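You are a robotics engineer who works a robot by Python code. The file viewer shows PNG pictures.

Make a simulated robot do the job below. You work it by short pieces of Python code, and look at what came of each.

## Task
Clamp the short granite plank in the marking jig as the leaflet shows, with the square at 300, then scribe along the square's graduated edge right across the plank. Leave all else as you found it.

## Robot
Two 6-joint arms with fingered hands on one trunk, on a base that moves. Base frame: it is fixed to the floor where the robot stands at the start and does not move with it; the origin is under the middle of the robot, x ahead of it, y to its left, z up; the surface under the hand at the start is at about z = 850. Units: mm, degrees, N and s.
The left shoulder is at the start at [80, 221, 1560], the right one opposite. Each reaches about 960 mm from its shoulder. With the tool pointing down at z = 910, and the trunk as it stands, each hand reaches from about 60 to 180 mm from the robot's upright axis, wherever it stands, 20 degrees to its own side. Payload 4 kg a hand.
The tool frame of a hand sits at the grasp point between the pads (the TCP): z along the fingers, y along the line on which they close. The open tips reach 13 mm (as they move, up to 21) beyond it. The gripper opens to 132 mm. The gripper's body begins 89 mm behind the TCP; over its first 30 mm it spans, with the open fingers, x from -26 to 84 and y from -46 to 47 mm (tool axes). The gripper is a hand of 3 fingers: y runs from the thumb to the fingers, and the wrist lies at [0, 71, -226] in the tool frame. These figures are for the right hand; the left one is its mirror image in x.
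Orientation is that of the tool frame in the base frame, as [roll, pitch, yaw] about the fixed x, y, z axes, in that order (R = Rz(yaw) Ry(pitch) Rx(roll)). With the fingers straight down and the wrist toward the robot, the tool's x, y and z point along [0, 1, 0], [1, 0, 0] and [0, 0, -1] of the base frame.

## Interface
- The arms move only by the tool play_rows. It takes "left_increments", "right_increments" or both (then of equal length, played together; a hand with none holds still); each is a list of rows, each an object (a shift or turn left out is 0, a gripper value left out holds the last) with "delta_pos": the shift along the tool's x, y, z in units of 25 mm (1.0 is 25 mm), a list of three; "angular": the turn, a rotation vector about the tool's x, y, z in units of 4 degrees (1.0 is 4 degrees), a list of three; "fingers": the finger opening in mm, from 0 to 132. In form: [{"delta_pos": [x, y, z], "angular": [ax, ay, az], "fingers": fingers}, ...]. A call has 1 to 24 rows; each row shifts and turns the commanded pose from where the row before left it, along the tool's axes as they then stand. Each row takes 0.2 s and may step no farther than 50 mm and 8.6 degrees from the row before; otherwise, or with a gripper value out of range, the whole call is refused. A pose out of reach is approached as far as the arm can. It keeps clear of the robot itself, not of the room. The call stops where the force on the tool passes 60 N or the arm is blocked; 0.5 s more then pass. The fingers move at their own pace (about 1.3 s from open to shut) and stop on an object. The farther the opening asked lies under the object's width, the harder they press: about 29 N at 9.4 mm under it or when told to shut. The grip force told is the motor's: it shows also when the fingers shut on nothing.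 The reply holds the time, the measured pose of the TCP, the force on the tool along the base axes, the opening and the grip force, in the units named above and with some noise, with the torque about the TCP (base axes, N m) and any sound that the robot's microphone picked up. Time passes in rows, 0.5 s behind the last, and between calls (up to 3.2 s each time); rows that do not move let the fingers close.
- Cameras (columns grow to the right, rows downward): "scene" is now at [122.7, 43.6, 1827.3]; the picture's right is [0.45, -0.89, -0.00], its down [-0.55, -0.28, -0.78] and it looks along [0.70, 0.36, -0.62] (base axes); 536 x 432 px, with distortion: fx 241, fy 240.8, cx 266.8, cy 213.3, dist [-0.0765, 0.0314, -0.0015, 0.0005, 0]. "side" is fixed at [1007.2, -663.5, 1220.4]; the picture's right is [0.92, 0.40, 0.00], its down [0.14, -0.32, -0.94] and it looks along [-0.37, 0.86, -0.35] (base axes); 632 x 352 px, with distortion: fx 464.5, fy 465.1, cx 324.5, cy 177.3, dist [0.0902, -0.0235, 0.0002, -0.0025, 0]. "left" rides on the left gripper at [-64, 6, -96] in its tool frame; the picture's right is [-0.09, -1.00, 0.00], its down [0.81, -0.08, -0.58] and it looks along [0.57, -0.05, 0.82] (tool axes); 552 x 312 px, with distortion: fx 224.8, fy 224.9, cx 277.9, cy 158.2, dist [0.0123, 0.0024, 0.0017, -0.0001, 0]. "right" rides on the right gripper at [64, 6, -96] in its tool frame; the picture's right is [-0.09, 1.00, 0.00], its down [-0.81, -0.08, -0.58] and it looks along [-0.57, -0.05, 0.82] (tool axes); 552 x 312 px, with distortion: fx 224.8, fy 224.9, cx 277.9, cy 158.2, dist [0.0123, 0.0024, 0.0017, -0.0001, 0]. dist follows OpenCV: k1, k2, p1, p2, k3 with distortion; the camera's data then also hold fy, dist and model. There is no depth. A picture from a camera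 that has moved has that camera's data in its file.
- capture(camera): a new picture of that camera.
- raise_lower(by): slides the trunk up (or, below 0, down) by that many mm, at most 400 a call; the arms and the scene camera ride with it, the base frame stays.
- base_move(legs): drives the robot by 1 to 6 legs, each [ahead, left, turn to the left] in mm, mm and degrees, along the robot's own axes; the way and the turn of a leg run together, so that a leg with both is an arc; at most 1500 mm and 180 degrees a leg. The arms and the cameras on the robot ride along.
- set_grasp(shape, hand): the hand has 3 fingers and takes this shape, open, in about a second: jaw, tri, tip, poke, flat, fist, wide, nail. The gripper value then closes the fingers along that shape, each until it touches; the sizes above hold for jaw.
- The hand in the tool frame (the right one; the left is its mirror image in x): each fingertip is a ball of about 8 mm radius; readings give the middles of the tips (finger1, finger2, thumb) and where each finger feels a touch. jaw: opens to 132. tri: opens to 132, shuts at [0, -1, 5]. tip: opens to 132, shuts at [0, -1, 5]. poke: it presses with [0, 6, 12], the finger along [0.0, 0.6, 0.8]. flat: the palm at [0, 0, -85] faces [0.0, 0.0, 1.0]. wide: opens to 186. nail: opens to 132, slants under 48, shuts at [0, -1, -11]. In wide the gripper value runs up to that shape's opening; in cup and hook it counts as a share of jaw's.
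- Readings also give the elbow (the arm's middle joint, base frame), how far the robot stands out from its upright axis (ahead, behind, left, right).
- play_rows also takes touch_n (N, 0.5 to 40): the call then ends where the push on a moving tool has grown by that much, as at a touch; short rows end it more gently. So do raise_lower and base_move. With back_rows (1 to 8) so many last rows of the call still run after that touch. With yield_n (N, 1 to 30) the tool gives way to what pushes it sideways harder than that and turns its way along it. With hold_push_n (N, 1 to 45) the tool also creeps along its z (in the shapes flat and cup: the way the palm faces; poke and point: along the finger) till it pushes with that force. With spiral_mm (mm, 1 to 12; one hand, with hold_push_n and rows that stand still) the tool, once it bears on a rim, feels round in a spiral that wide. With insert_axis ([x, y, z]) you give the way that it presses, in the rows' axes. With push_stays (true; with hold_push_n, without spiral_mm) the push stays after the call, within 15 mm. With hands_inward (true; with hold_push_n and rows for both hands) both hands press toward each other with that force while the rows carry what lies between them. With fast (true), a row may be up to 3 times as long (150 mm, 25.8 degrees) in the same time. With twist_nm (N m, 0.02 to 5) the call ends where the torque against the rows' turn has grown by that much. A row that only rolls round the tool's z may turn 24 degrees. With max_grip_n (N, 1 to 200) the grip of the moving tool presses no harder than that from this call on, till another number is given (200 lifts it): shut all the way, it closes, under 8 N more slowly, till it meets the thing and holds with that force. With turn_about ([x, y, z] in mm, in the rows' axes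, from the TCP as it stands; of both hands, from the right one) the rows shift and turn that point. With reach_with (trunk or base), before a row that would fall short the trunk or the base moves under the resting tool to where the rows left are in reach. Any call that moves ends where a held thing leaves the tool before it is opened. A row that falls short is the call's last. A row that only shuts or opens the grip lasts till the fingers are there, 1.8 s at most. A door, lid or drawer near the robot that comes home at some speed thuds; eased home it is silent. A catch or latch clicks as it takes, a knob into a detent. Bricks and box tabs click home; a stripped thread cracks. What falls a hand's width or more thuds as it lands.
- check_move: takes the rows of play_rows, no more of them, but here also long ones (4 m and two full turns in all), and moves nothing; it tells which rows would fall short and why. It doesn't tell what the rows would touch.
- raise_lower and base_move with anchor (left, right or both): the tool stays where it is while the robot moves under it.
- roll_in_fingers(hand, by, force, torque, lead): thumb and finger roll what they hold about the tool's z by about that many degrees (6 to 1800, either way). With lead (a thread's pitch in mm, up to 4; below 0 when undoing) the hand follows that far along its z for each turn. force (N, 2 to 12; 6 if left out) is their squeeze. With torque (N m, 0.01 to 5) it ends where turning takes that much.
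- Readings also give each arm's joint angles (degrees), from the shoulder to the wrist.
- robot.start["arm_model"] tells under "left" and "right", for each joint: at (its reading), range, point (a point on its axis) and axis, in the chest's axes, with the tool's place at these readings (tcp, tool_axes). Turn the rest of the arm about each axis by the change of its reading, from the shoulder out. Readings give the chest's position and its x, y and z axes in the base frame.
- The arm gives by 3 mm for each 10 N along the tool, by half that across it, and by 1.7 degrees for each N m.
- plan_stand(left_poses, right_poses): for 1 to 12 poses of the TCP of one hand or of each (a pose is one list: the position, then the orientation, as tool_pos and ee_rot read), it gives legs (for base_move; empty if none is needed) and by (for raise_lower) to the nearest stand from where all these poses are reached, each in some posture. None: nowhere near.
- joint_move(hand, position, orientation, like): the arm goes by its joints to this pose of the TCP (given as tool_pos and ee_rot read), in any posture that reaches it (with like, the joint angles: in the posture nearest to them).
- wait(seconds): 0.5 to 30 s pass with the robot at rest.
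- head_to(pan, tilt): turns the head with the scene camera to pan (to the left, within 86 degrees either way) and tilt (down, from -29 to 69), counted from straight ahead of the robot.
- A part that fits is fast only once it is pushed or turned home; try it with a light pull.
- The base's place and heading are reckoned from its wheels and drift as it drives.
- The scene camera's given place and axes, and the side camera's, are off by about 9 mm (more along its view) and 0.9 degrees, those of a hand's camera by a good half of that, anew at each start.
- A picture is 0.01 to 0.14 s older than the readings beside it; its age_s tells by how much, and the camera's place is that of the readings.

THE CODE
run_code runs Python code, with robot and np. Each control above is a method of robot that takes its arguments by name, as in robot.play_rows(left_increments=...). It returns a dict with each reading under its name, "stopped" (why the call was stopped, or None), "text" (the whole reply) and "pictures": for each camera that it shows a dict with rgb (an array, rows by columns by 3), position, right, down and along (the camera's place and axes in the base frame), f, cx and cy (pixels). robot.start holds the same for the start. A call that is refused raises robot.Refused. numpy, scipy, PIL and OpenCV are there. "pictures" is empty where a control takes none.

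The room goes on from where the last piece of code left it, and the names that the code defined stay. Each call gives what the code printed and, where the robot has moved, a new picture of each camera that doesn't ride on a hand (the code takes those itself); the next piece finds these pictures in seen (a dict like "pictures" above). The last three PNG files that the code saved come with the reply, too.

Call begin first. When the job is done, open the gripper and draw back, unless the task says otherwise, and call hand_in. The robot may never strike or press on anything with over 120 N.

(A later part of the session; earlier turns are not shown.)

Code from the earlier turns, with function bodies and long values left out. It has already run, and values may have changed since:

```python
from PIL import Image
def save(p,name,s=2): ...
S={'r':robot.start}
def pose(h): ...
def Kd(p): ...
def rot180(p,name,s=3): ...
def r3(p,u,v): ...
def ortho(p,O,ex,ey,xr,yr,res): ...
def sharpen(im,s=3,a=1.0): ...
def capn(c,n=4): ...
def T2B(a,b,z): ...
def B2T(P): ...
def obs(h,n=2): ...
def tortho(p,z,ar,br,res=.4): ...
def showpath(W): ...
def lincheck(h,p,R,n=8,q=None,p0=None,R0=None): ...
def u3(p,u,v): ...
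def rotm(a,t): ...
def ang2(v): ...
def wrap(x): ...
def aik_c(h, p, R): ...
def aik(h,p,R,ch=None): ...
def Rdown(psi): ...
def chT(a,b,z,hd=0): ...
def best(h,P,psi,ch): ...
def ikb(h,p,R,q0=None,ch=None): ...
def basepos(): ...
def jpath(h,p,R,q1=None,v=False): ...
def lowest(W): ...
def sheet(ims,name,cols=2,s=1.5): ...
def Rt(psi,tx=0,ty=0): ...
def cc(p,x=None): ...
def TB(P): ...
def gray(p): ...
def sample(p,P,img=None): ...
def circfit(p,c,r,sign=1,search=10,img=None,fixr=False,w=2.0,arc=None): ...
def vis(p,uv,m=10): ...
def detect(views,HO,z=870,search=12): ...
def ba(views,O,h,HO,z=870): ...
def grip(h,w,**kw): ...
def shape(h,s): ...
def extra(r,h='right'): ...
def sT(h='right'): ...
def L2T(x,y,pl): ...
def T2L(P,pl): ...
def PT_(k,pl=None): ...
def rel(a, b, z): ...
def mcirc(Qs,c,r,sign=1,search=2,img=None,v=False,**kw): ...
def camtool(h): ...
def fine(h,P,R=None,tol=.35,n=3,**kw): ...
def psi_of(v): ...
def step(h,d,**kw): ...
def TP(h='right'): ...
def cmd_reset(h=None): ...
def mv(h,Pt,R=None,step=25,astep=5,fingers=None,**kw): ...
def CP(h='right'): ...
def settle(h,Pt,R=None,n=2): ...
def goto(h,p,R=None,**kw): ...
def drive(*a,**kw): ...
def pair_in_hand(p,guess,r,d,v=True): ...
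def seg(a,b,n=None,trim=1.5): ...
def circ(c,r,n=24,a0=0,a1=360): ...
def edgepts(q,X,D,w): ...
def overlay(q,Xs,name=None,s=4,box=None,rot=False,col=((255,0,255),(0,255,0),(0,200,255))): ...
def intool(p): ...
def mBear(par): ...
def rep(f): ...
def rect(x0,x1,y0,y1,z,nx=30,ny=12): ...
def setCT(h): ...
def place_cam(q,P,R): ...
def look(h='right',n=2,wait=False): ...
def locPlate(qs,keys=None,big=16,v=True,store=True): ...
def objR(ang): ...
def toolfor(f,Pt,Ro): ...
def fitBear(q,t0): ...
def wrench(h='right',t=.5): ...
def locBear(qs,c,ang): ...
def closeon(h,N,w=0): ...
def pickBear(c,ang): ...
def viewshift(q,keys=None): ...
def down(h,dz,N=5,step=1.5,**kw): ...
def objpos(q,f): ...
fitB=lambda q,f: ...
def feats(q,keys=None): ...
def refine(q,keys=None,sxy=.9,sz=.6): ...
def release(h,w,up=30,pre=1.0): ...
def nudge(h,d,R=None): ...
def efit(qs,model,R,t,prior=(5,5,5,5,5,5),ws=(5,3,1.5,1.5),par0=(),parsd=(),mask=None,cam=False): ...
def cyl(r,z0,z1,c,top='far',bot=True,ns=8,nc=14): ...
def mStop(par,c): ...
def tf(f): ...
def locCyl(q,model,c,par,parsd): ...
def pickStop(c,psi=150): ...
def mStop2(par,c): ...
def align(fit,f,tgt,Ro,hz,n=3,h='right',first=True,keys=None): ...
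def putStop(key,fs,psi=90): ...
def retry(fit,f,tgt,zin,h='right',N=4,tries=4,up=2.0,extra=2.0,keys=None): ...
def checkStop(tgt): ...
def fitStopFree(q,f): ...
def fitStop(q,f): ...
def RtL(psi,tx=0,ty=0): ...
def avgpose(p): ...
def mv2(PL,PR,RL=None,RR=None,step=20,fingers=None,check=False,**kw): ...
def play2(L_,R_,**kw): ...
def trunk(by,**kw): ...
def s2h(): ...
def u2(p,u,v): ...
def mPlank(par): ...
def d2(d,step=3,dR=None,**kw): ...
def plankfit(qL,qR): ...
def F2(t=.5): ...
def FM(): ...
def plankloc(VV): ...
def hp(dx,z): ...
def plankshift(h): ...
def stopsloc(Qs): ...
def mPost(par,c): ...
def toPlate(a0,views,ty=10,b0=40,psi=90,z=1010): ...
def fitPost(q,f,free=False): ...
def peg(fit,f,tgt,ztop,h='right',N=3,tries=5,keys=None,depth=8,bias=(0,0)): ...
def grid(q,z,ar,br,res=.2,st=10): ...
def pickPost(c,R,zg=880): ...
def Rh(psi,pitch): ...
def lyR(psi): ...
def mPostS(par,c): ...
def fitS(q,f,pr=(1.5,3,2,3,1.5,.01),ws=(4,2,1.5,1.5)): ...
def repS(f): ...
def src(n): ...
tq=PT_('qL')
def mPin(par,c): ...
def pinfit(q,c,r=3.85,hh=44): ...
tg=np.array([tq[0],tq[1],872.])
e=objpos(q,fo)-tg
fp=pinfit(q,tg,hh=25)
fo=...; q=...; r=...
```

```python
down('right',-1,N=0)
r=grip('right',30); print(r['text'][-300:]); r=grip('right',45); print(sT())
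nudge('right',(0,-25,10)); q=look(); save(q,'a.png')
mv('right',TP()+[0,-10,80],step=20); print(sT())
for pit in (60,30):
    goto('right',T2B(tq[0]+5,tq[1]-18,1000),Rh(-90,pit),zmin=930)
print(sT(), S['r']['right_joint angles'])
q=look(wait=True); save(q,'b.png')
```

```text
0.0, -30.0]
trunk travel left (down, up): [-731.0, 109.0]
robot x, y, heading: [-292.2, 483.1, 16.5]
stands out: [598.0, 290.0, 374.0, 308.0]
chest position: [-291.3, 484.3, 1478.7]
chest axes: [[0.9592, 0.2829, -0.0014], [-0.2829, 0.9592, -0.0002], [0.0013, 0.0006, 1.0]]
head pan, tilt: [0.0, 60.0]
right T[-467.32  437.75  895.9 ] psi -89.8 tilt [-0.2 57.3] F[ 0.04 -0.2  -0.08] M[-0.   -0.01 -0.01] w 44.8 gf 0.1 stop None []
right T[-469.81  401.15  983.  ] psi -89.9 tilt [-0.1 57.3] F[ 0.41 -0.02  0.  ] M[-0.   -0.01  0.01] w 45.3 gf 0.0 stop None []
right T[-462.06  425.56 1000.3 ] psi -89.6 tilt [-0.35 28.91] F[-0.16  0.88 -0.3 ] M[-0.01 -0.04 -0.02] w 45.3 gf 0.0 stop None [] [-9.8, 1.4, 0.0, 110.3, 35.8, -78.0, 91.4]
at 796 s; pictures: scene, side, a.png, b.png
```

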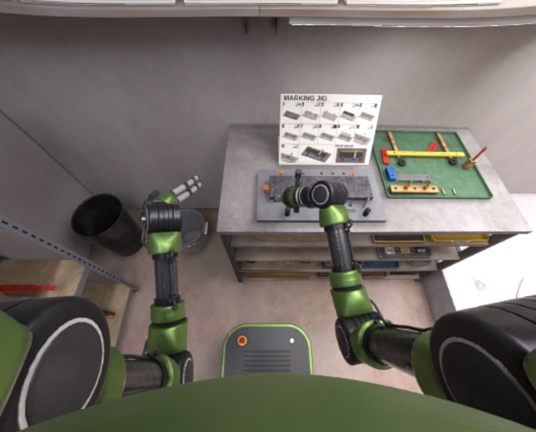

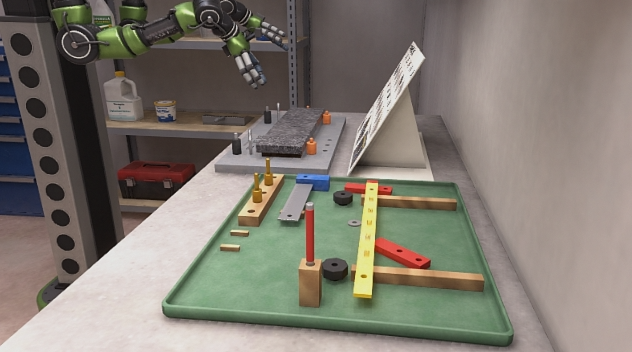

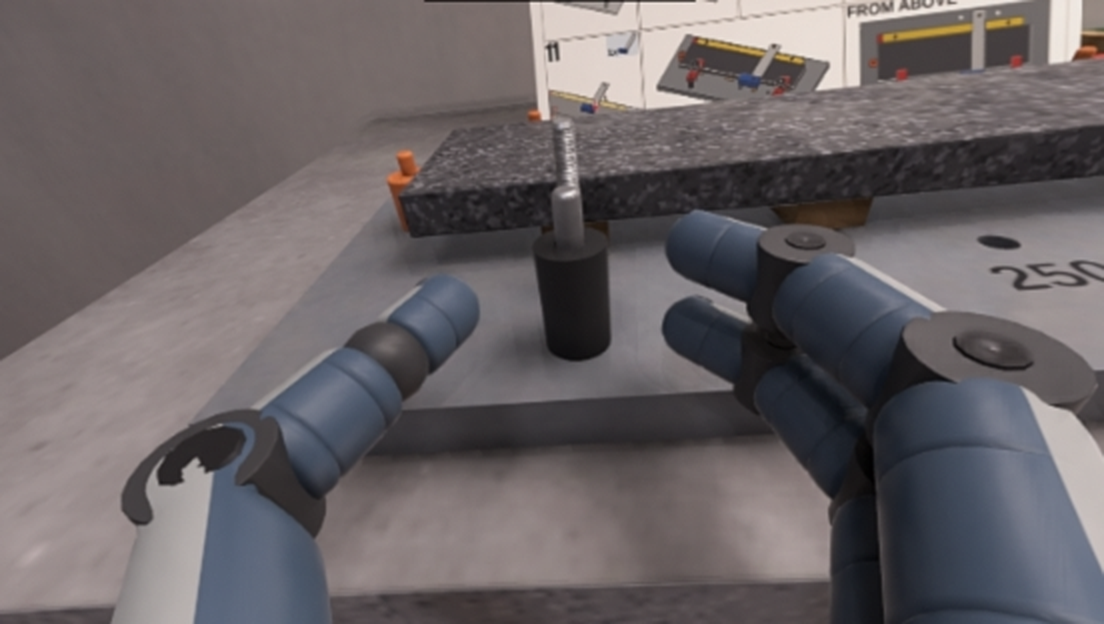

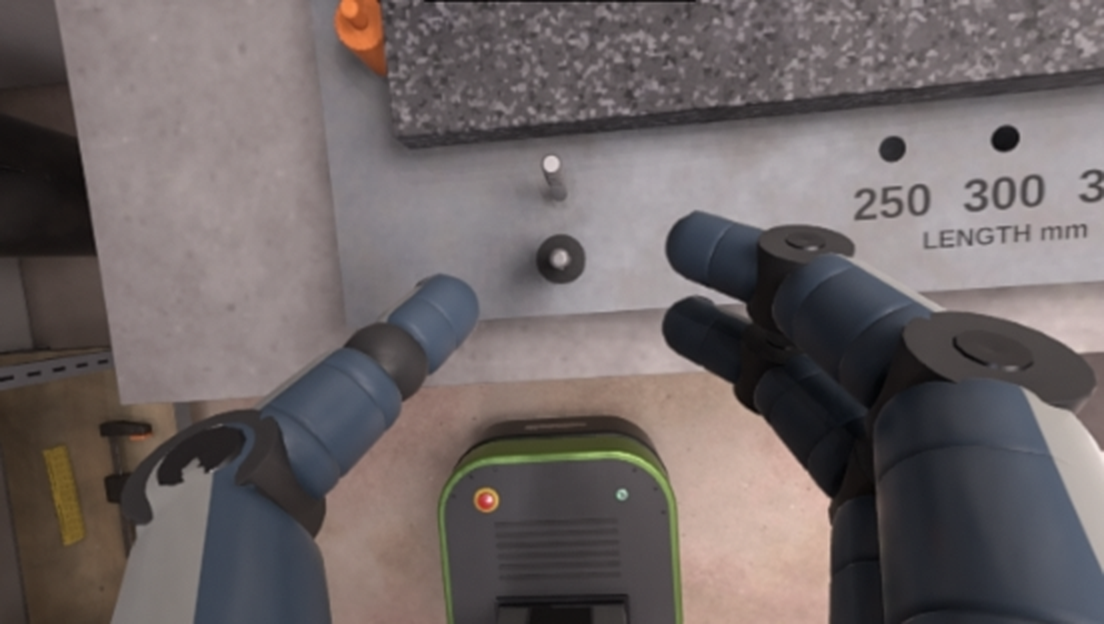

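```python
import os,glob
print(os.getcwd(), [(f,os.path.getsize(f)) for f in sorted(glob.glob('*.png'),key=os.path.getmtime)])
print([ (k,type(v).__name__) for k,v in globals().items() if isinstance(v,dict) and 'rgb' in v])
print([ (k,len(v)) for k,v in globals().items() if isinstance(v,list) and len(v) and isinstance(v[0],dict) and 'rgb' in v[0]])
print(basepos())
for P,pit in [((-330,560,1050),90),((-330,600,1020),80),((-330,640,1000),80),((-400,620,1000),80)]:
    print(P,pit,ikb('right',T2B(*P),Rh(-90,pit)))
```

```text
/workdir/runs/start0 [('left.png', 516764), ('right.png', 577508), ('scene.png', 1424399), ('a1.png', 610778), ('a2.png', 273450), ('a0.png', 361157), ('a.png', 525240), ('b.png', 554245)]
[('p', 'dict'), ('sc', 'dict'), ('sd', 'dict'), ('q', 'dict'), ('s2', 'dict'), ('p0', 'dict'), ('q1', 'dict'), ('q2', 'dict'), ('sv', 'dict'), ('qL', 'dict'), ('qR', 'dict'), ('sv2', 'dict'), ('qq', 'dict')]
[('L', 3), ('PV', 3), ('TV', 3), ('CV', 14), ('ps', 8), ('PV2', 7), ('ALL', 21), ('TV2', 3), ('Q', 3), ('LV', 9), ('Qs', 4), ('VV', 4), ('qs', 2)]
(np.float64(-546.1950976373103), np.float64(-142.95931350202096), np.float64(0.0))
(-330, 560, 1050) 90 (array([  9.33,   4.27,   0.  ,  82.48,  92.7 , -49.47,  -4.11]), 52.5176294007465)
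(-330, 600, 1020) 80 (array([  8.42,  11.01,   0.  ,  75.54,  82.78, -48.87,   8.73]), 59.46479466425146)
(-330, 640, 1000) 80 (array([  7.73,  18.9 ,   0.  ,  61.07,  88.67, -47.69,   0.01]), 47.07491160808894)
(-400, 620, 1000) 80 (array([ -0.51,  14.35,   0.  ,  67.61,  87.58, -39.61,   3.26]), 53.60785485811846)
at 796 s; pictures: none, as the robot has not moved
```

```python
grip('right',132)
goto('right',T2B(-400,520,1030),Rh(-90,60),zmin=960)
goto('right',T2B(-370,660,1030),Rh(-90,90),zmin=960); l1=look(n=4,wait=True); print(sT())
goto('right',T2B(-190,660,1030),Rh(-90,90),zmin=960); l2=look(n=4,wait=True); print(sT())
save(l1,'a.png',3); save(l2,'b.png',3)
```

```text
right T[-373.21  660.39 1032.8 ] psi -89.8 tilt [-0.2 57.3] F[ 0.24  0.42 -0.32] M[ 0.02 -0.04 -0.02] w 129.9 gf 0.2 stop None []
right T[-189.75  659.34 1024.5 ] psi -90.2 tilt [ 0.2 57.3] F[-0.07 -0.03  0.06] M[-0.02  0.01  0.  ] w 129.9 gf 0.1 stop None []
at 804 s; pictures: scene, side, a.png, b.png
```

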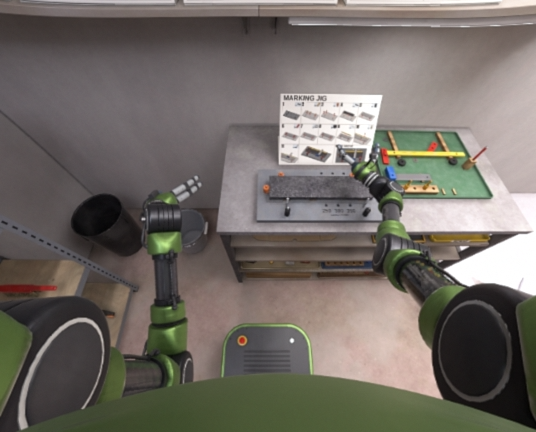

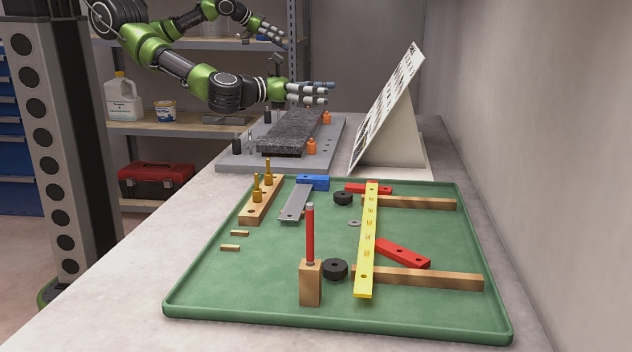

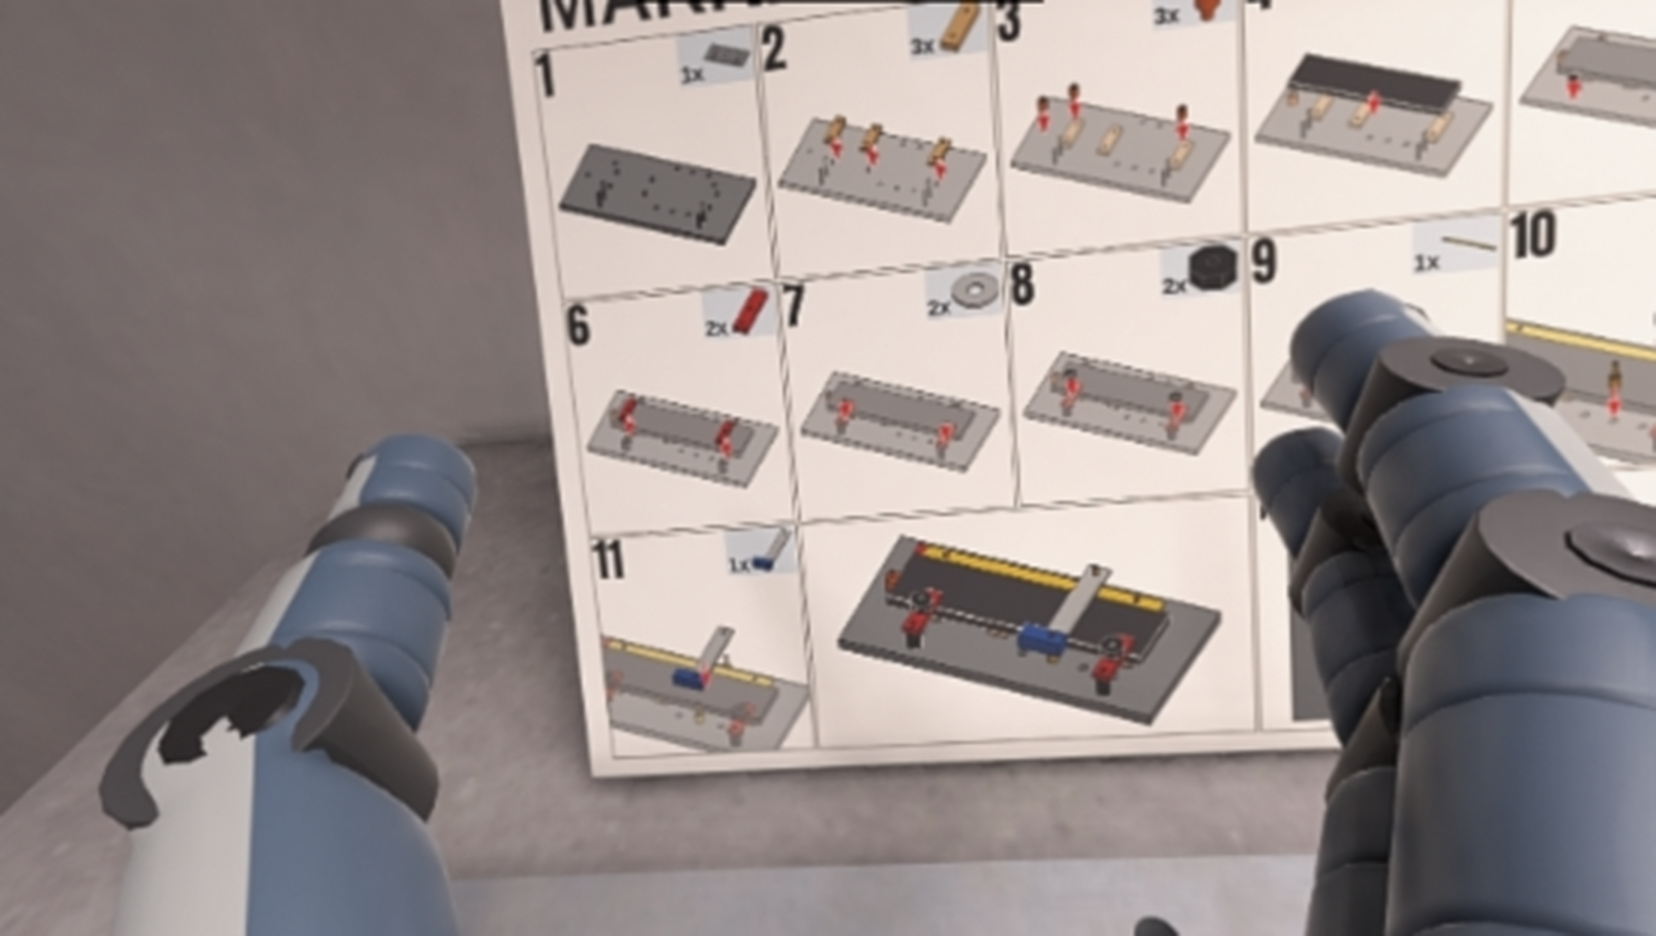

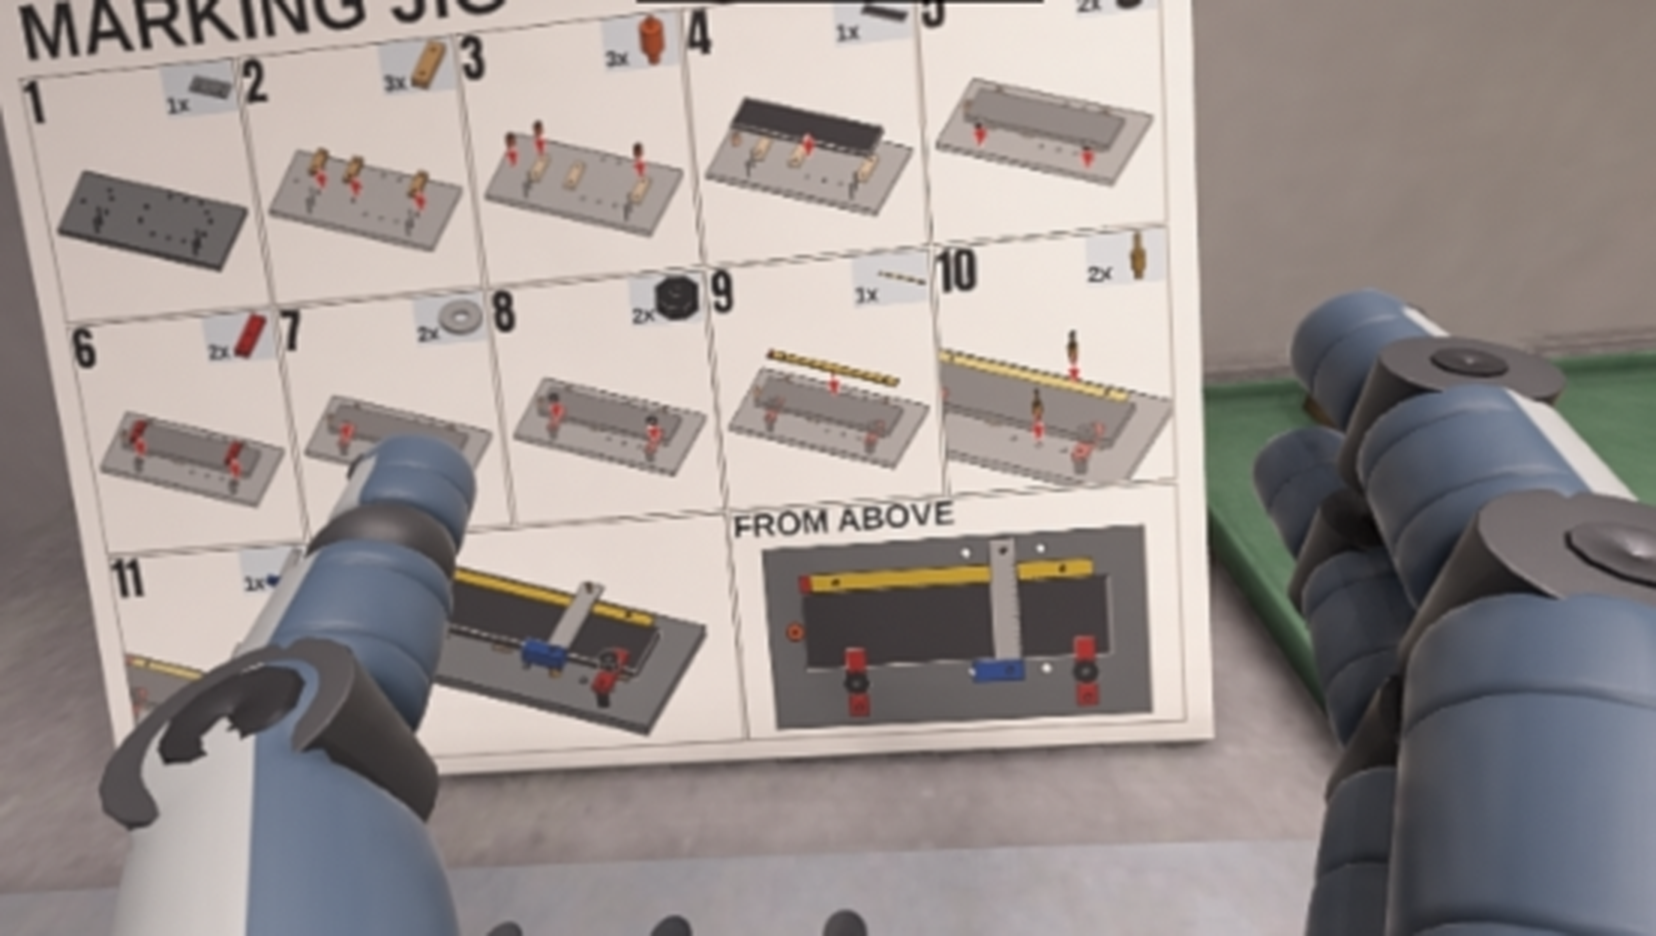

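```python
goto('right',T2B(-330,520,1040),Rh(-90,60),zmin=960)
goto('right',T2B(-400,430,1030),Rh(-90,30),zmin=960)
trunk(1560-S['r']['chest position'][2])
print(sT(),S['r']['right_joint angles'])
print(aik('right',rel(300,530,1080),Rdown(100)), aik('right',rel(200,560,1100),Rt(0,40,0)))
print([j['range'] for j in robot.start['arm_model']['right']['joints']] if 'joints' in robot.start['arm_model']['right'] else robot.start['arm_model']['right'])
```

```text
trunk 1558.6 None []
right T[-398.62  430.96 1108.  ] psi -90.1 tilt [ 0.25 28.65] F[ 1.  -0.5  0.2] M[0.02 0.01 0.01] w 129.9 gf 0.1 stop None [] [-0.5, 2.9, 0.0, 113.9, 39.5, -87.2, 88.2]
[(array([  1.33,  11.55,   0.  , 102.67, 139.98, 101.53,  65.72]), 13.466090916275732), (array([   1.33,   11.55,    0.  ,  102.67,  -40.02, -101.53, -114.28]), 13.470057309159301)] [(array([  -2.93,    5.28,    0.  ,  112.98, -180.  ,  118.38, -177.14]), -15.997363602658965), (array([  -2.93,    5.28,    0.  ,  112.98,    0.  , -118.38,    2.86]), -3.3799991719003373)]
{'at': [2.34, 45.94, 0.0, 30.29, -1.67, -116.07, -2.52], 'range': [[-107.0, 107.0], [-66.0, 124.0], [0.0, 0.0], [2.0, 147.0], [-164.0, 164.0], [-115.0, 115.0], [-172.0, 172.0]], 'point': [[73.7, -220.7, 104.0], [74.1, -220.8, 0.4], [155.2, -224.0, -77.5], [370.6, -232.8, -231.9], [468.1, -236.8, -294.5], [694.0, -246.0, -348.9], [649.3, -246.0, -402.8]], 'axis': [[0.0038, -0.0001, -1.0], [-0.0407, -0.9992, -0.0001], [0.0, 0.0, 0.0], [-0.0407, -0.9992, -0.0001], [0.9714, -0.0396, -0.2343], [-0.0339, -0.999, 0.0282], [-0.6381, 0.0, -0.7699]], 'slides': [False, False, False, False, False, False, False], 'tcp': [624.6, -246.0, -575.0], 'tool_axes': [[0.0, 1.0, -0.0001], [1.0, 0.0, 0.0061], [0.0061, -0.0001, -1.0]]}
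at 809 s; pictures: scene, side
```

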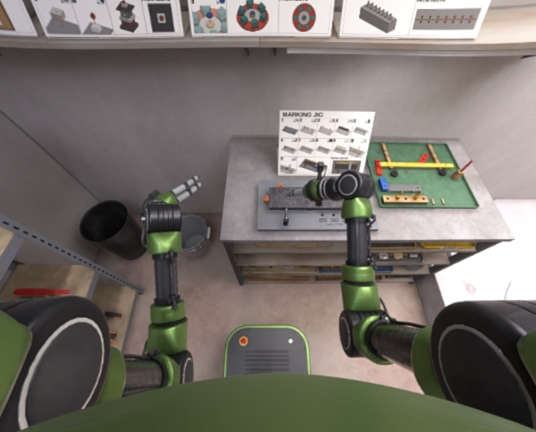

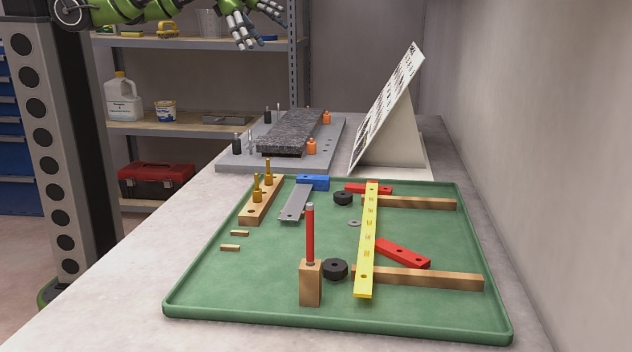

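```python
q1=np.array([1.33,11.55,0,102.67,-40.02,-101.53,-114.28])
W=jpath('right',rel(300,530,1080),Rdown(100),q1); print(lowest(W),len(W))
goto('right',rel(300,530,1080),Rdown(100),q=q1,zmin=1000); print(sT(),S['r']['right_joint angles'])
drive(-170,40)
TV3=[]
for P,ty in [((60,780,1040),20),((200,780,1040),20)]:
    print(ikb('right',T2B(*P),Rt(100,0,ty)))
```

```text
1044.7329017332634 33
right T[-245.38  385.99 1080.7 ] psi 99.9 tilt [-0.13  0.18] F[ 0.51 -0.05  0.  ] M[0.   0.01 0.02] w 129.9 gf 0.1 stop None [] [1.4, 11.0, 0.0, 103.9, -39.9, -101.7, -114.4]
base [-164.5   43.1   -0.8] None []
(None, -99)
(None, -99)
at 820 s; pictures: scene, side
```

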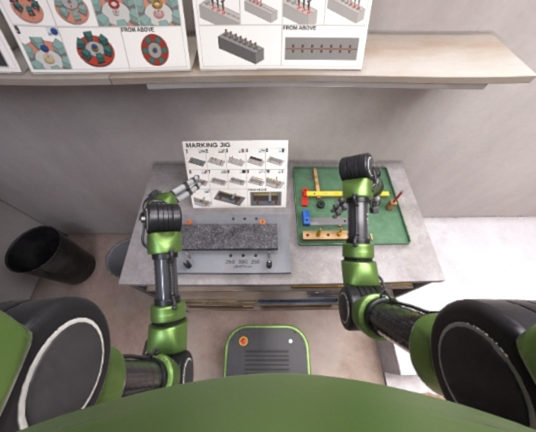

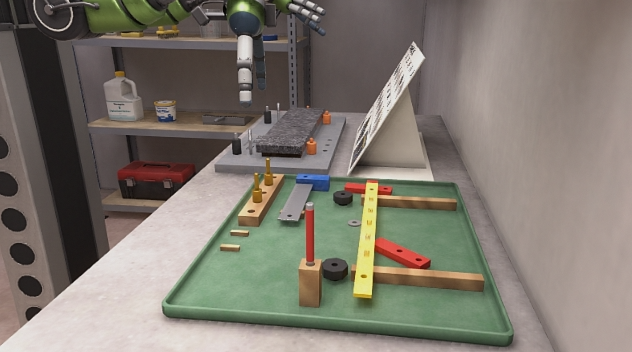

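```python
print(B2T(pose('left')[0]))
TV3=[]
for P,psi,ty in [((90,690,1000),110,0),((220,690,1000),100,0)]:
    print(ikb('right',T2B(*P),Rt(psi,0,ty)))
    goto('right',T2B(*P),Rt(psi,0,ty),zmin=965); TV3.append(look(n=3,wait=True))
rot180(TV3[0],'a.png'); rot180(TV3[1],'b.png')
```

```text
[-442.89  610.01 1160.  ]
(array([  -4.7 ,   27.28,    0.  ,   66.2 ,  -38.58,  -82.51, -104.74]), 32.488987270305586)
(array([   8.41,   30.89,    0.  ,   60.11,  -38.22,  -78.66, -105.64]), 36.34168700513665)
at 825 s; pictures: scene, side, a.png, b.png
```

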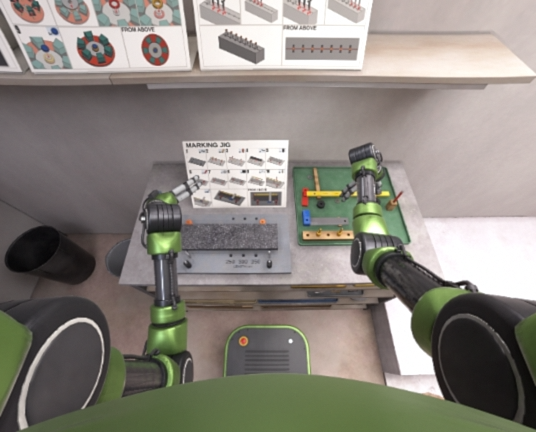

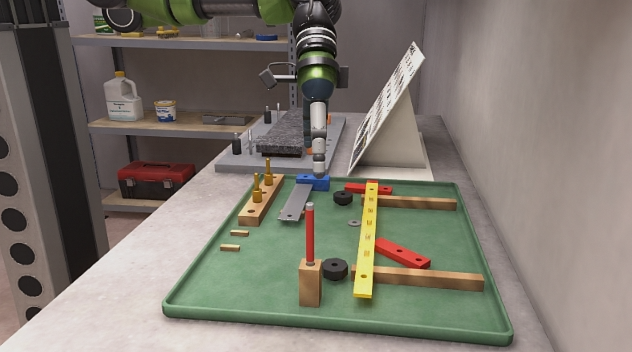

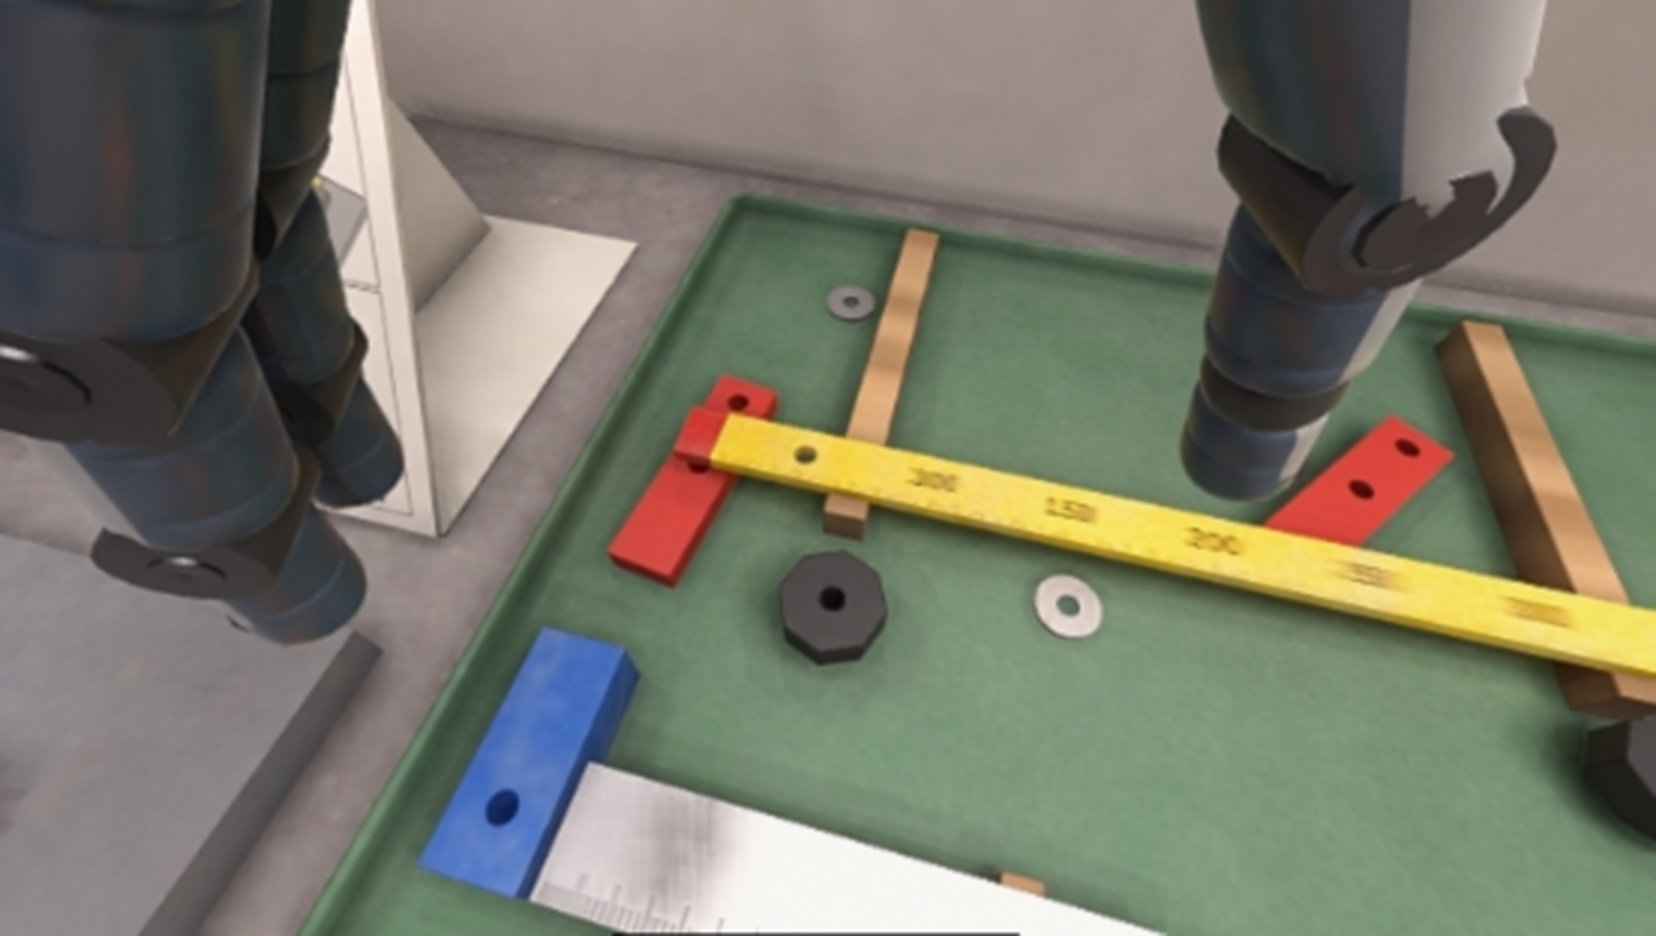

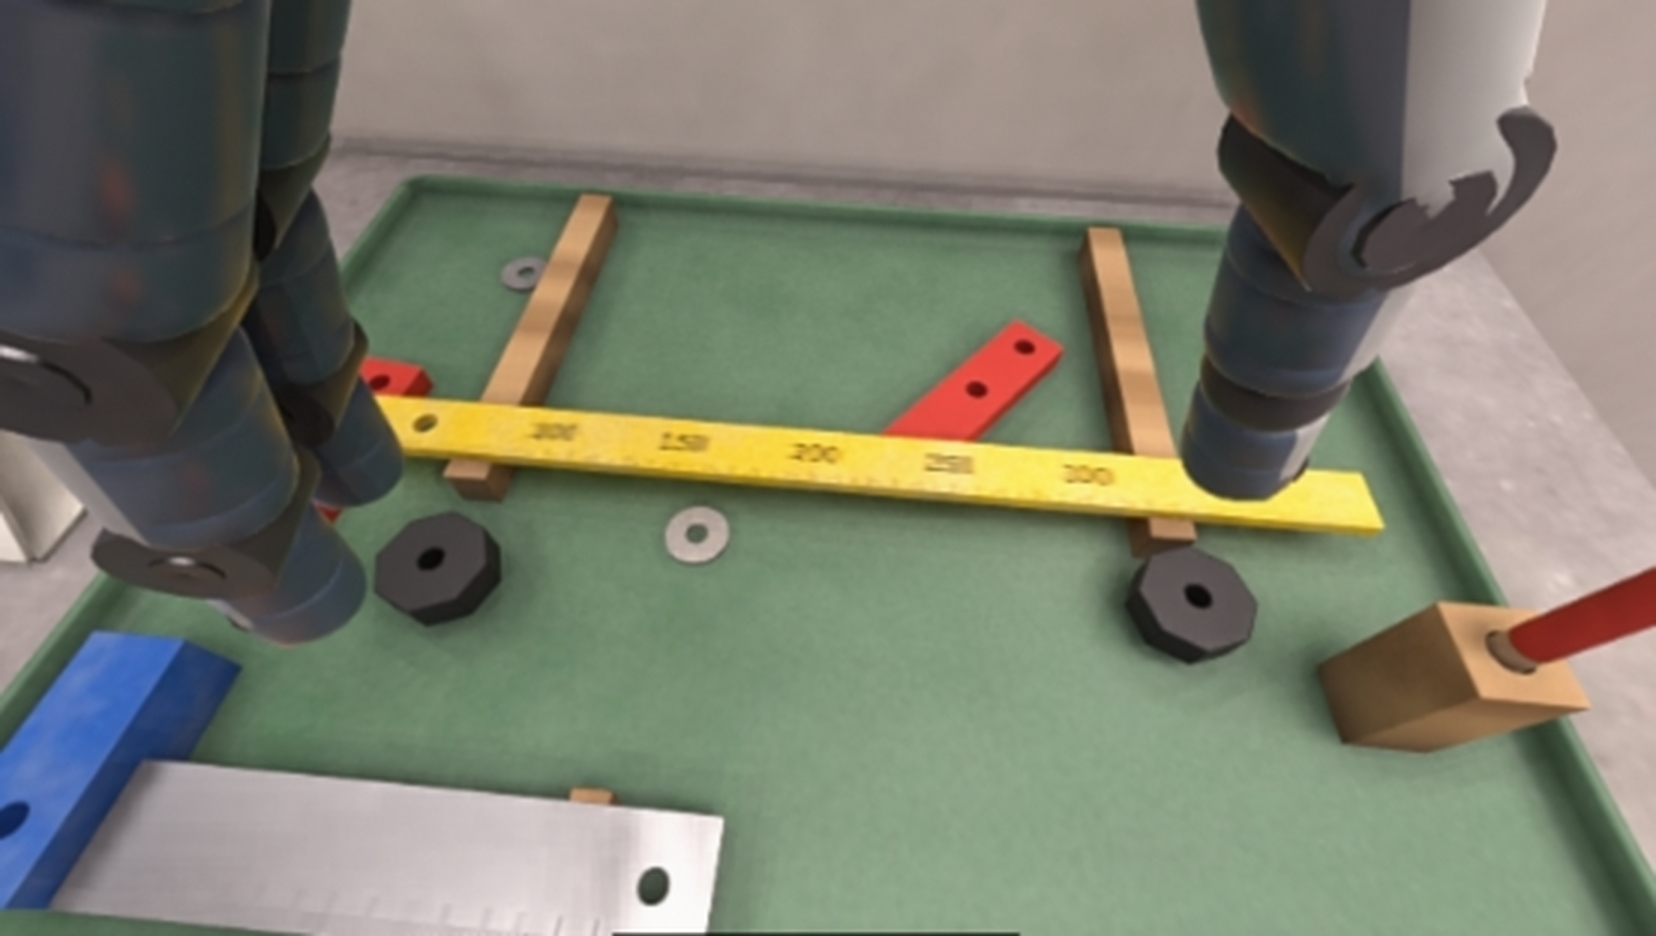

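```python
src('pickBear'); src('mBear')
trunk(-110)
for P,psi,ty in [((290,790,985),130,15),((170,790,985),130,15),((50,790,985),130,15)]:
    print(ikb('right',T2B(*P),Rt(psi,0,ty)))
print(B2T(pose('left')[0]), B2T(np.array(S['r']['left_elbow'])) if 'left_elbow' in S['r'] else S['r'].keys())
```

```text
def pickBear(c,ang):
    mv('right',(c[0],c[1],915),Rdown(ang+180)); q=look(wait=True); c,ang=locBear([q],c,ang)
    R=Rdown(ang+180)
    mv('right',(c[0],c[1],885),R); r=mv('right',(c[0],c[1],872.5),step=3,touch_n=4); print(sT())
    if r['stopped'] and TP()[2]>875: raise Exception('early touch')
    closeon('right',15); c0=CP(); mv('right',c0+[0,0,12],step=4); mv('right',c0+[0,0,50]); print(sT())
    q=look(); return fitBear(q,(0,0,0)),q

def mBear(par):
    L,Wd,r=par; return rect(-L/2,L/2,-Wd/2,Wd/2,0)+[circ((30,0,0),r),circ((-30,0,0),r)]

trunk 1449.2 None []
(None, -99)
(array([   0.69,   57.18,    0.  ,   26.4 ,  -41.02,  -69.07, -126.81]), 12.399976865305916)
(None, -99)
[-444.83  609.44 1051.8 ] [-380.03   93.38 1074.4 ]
at 827 s; pictures: scene, side
```

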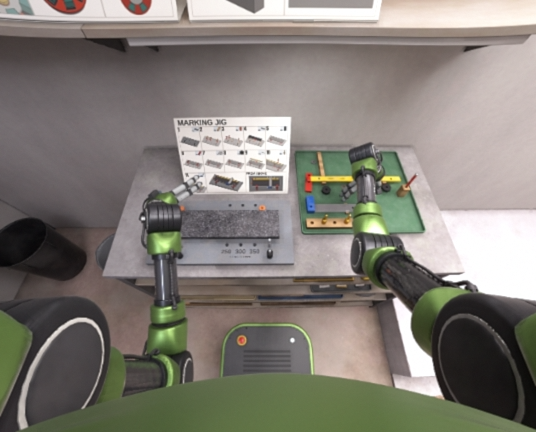

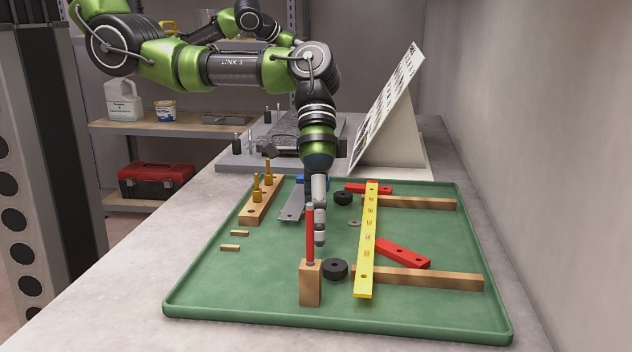

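```python
print(sT()); q=look(n=3); TV3.append(q)
mv('right',(220,690,975),step=30)
for P,psi,ty in [((230,770,965),130,5),((70,760,950),125,5)]:
    print(ikb('right',T2B(*P),Rt(psi,0,ty)))
    goto('right',T2B(*P),Rt(psi,0,ty),zmin=925); TV3.append(look(n=3,wait=True))
rot180(TV3[-2],'a.png'); rot180(TV3[-1],'b.png')
Image.fromarray(np.hstack([grid(TV3[-1],868,(-20,140),(660,900),.3),grid(TV3[-2],868,(220,380),(660,900),.3)])).save('c.png')
```

```text
right T[218.36 691.04 888.1 ] psi 100.4 tilt [-0.12 -0.43] F[-0.16  0.15  0.  ] M[-0.02  0.01  0.02] w 129.9 gf 0.0 stop None []
(array([   8.54,   43.66,    0.  ,   50.06,  -30.69,  -66.89, -135.74]), 36.055325510195814)
(array([  -6.35,   41.44,    0.  ,   51.63,  -37.39,  -77.54, -118.1 ]), 37.457056487603225)
at 832 s; pictures: scene, side, a.png, b.png, c.png
```

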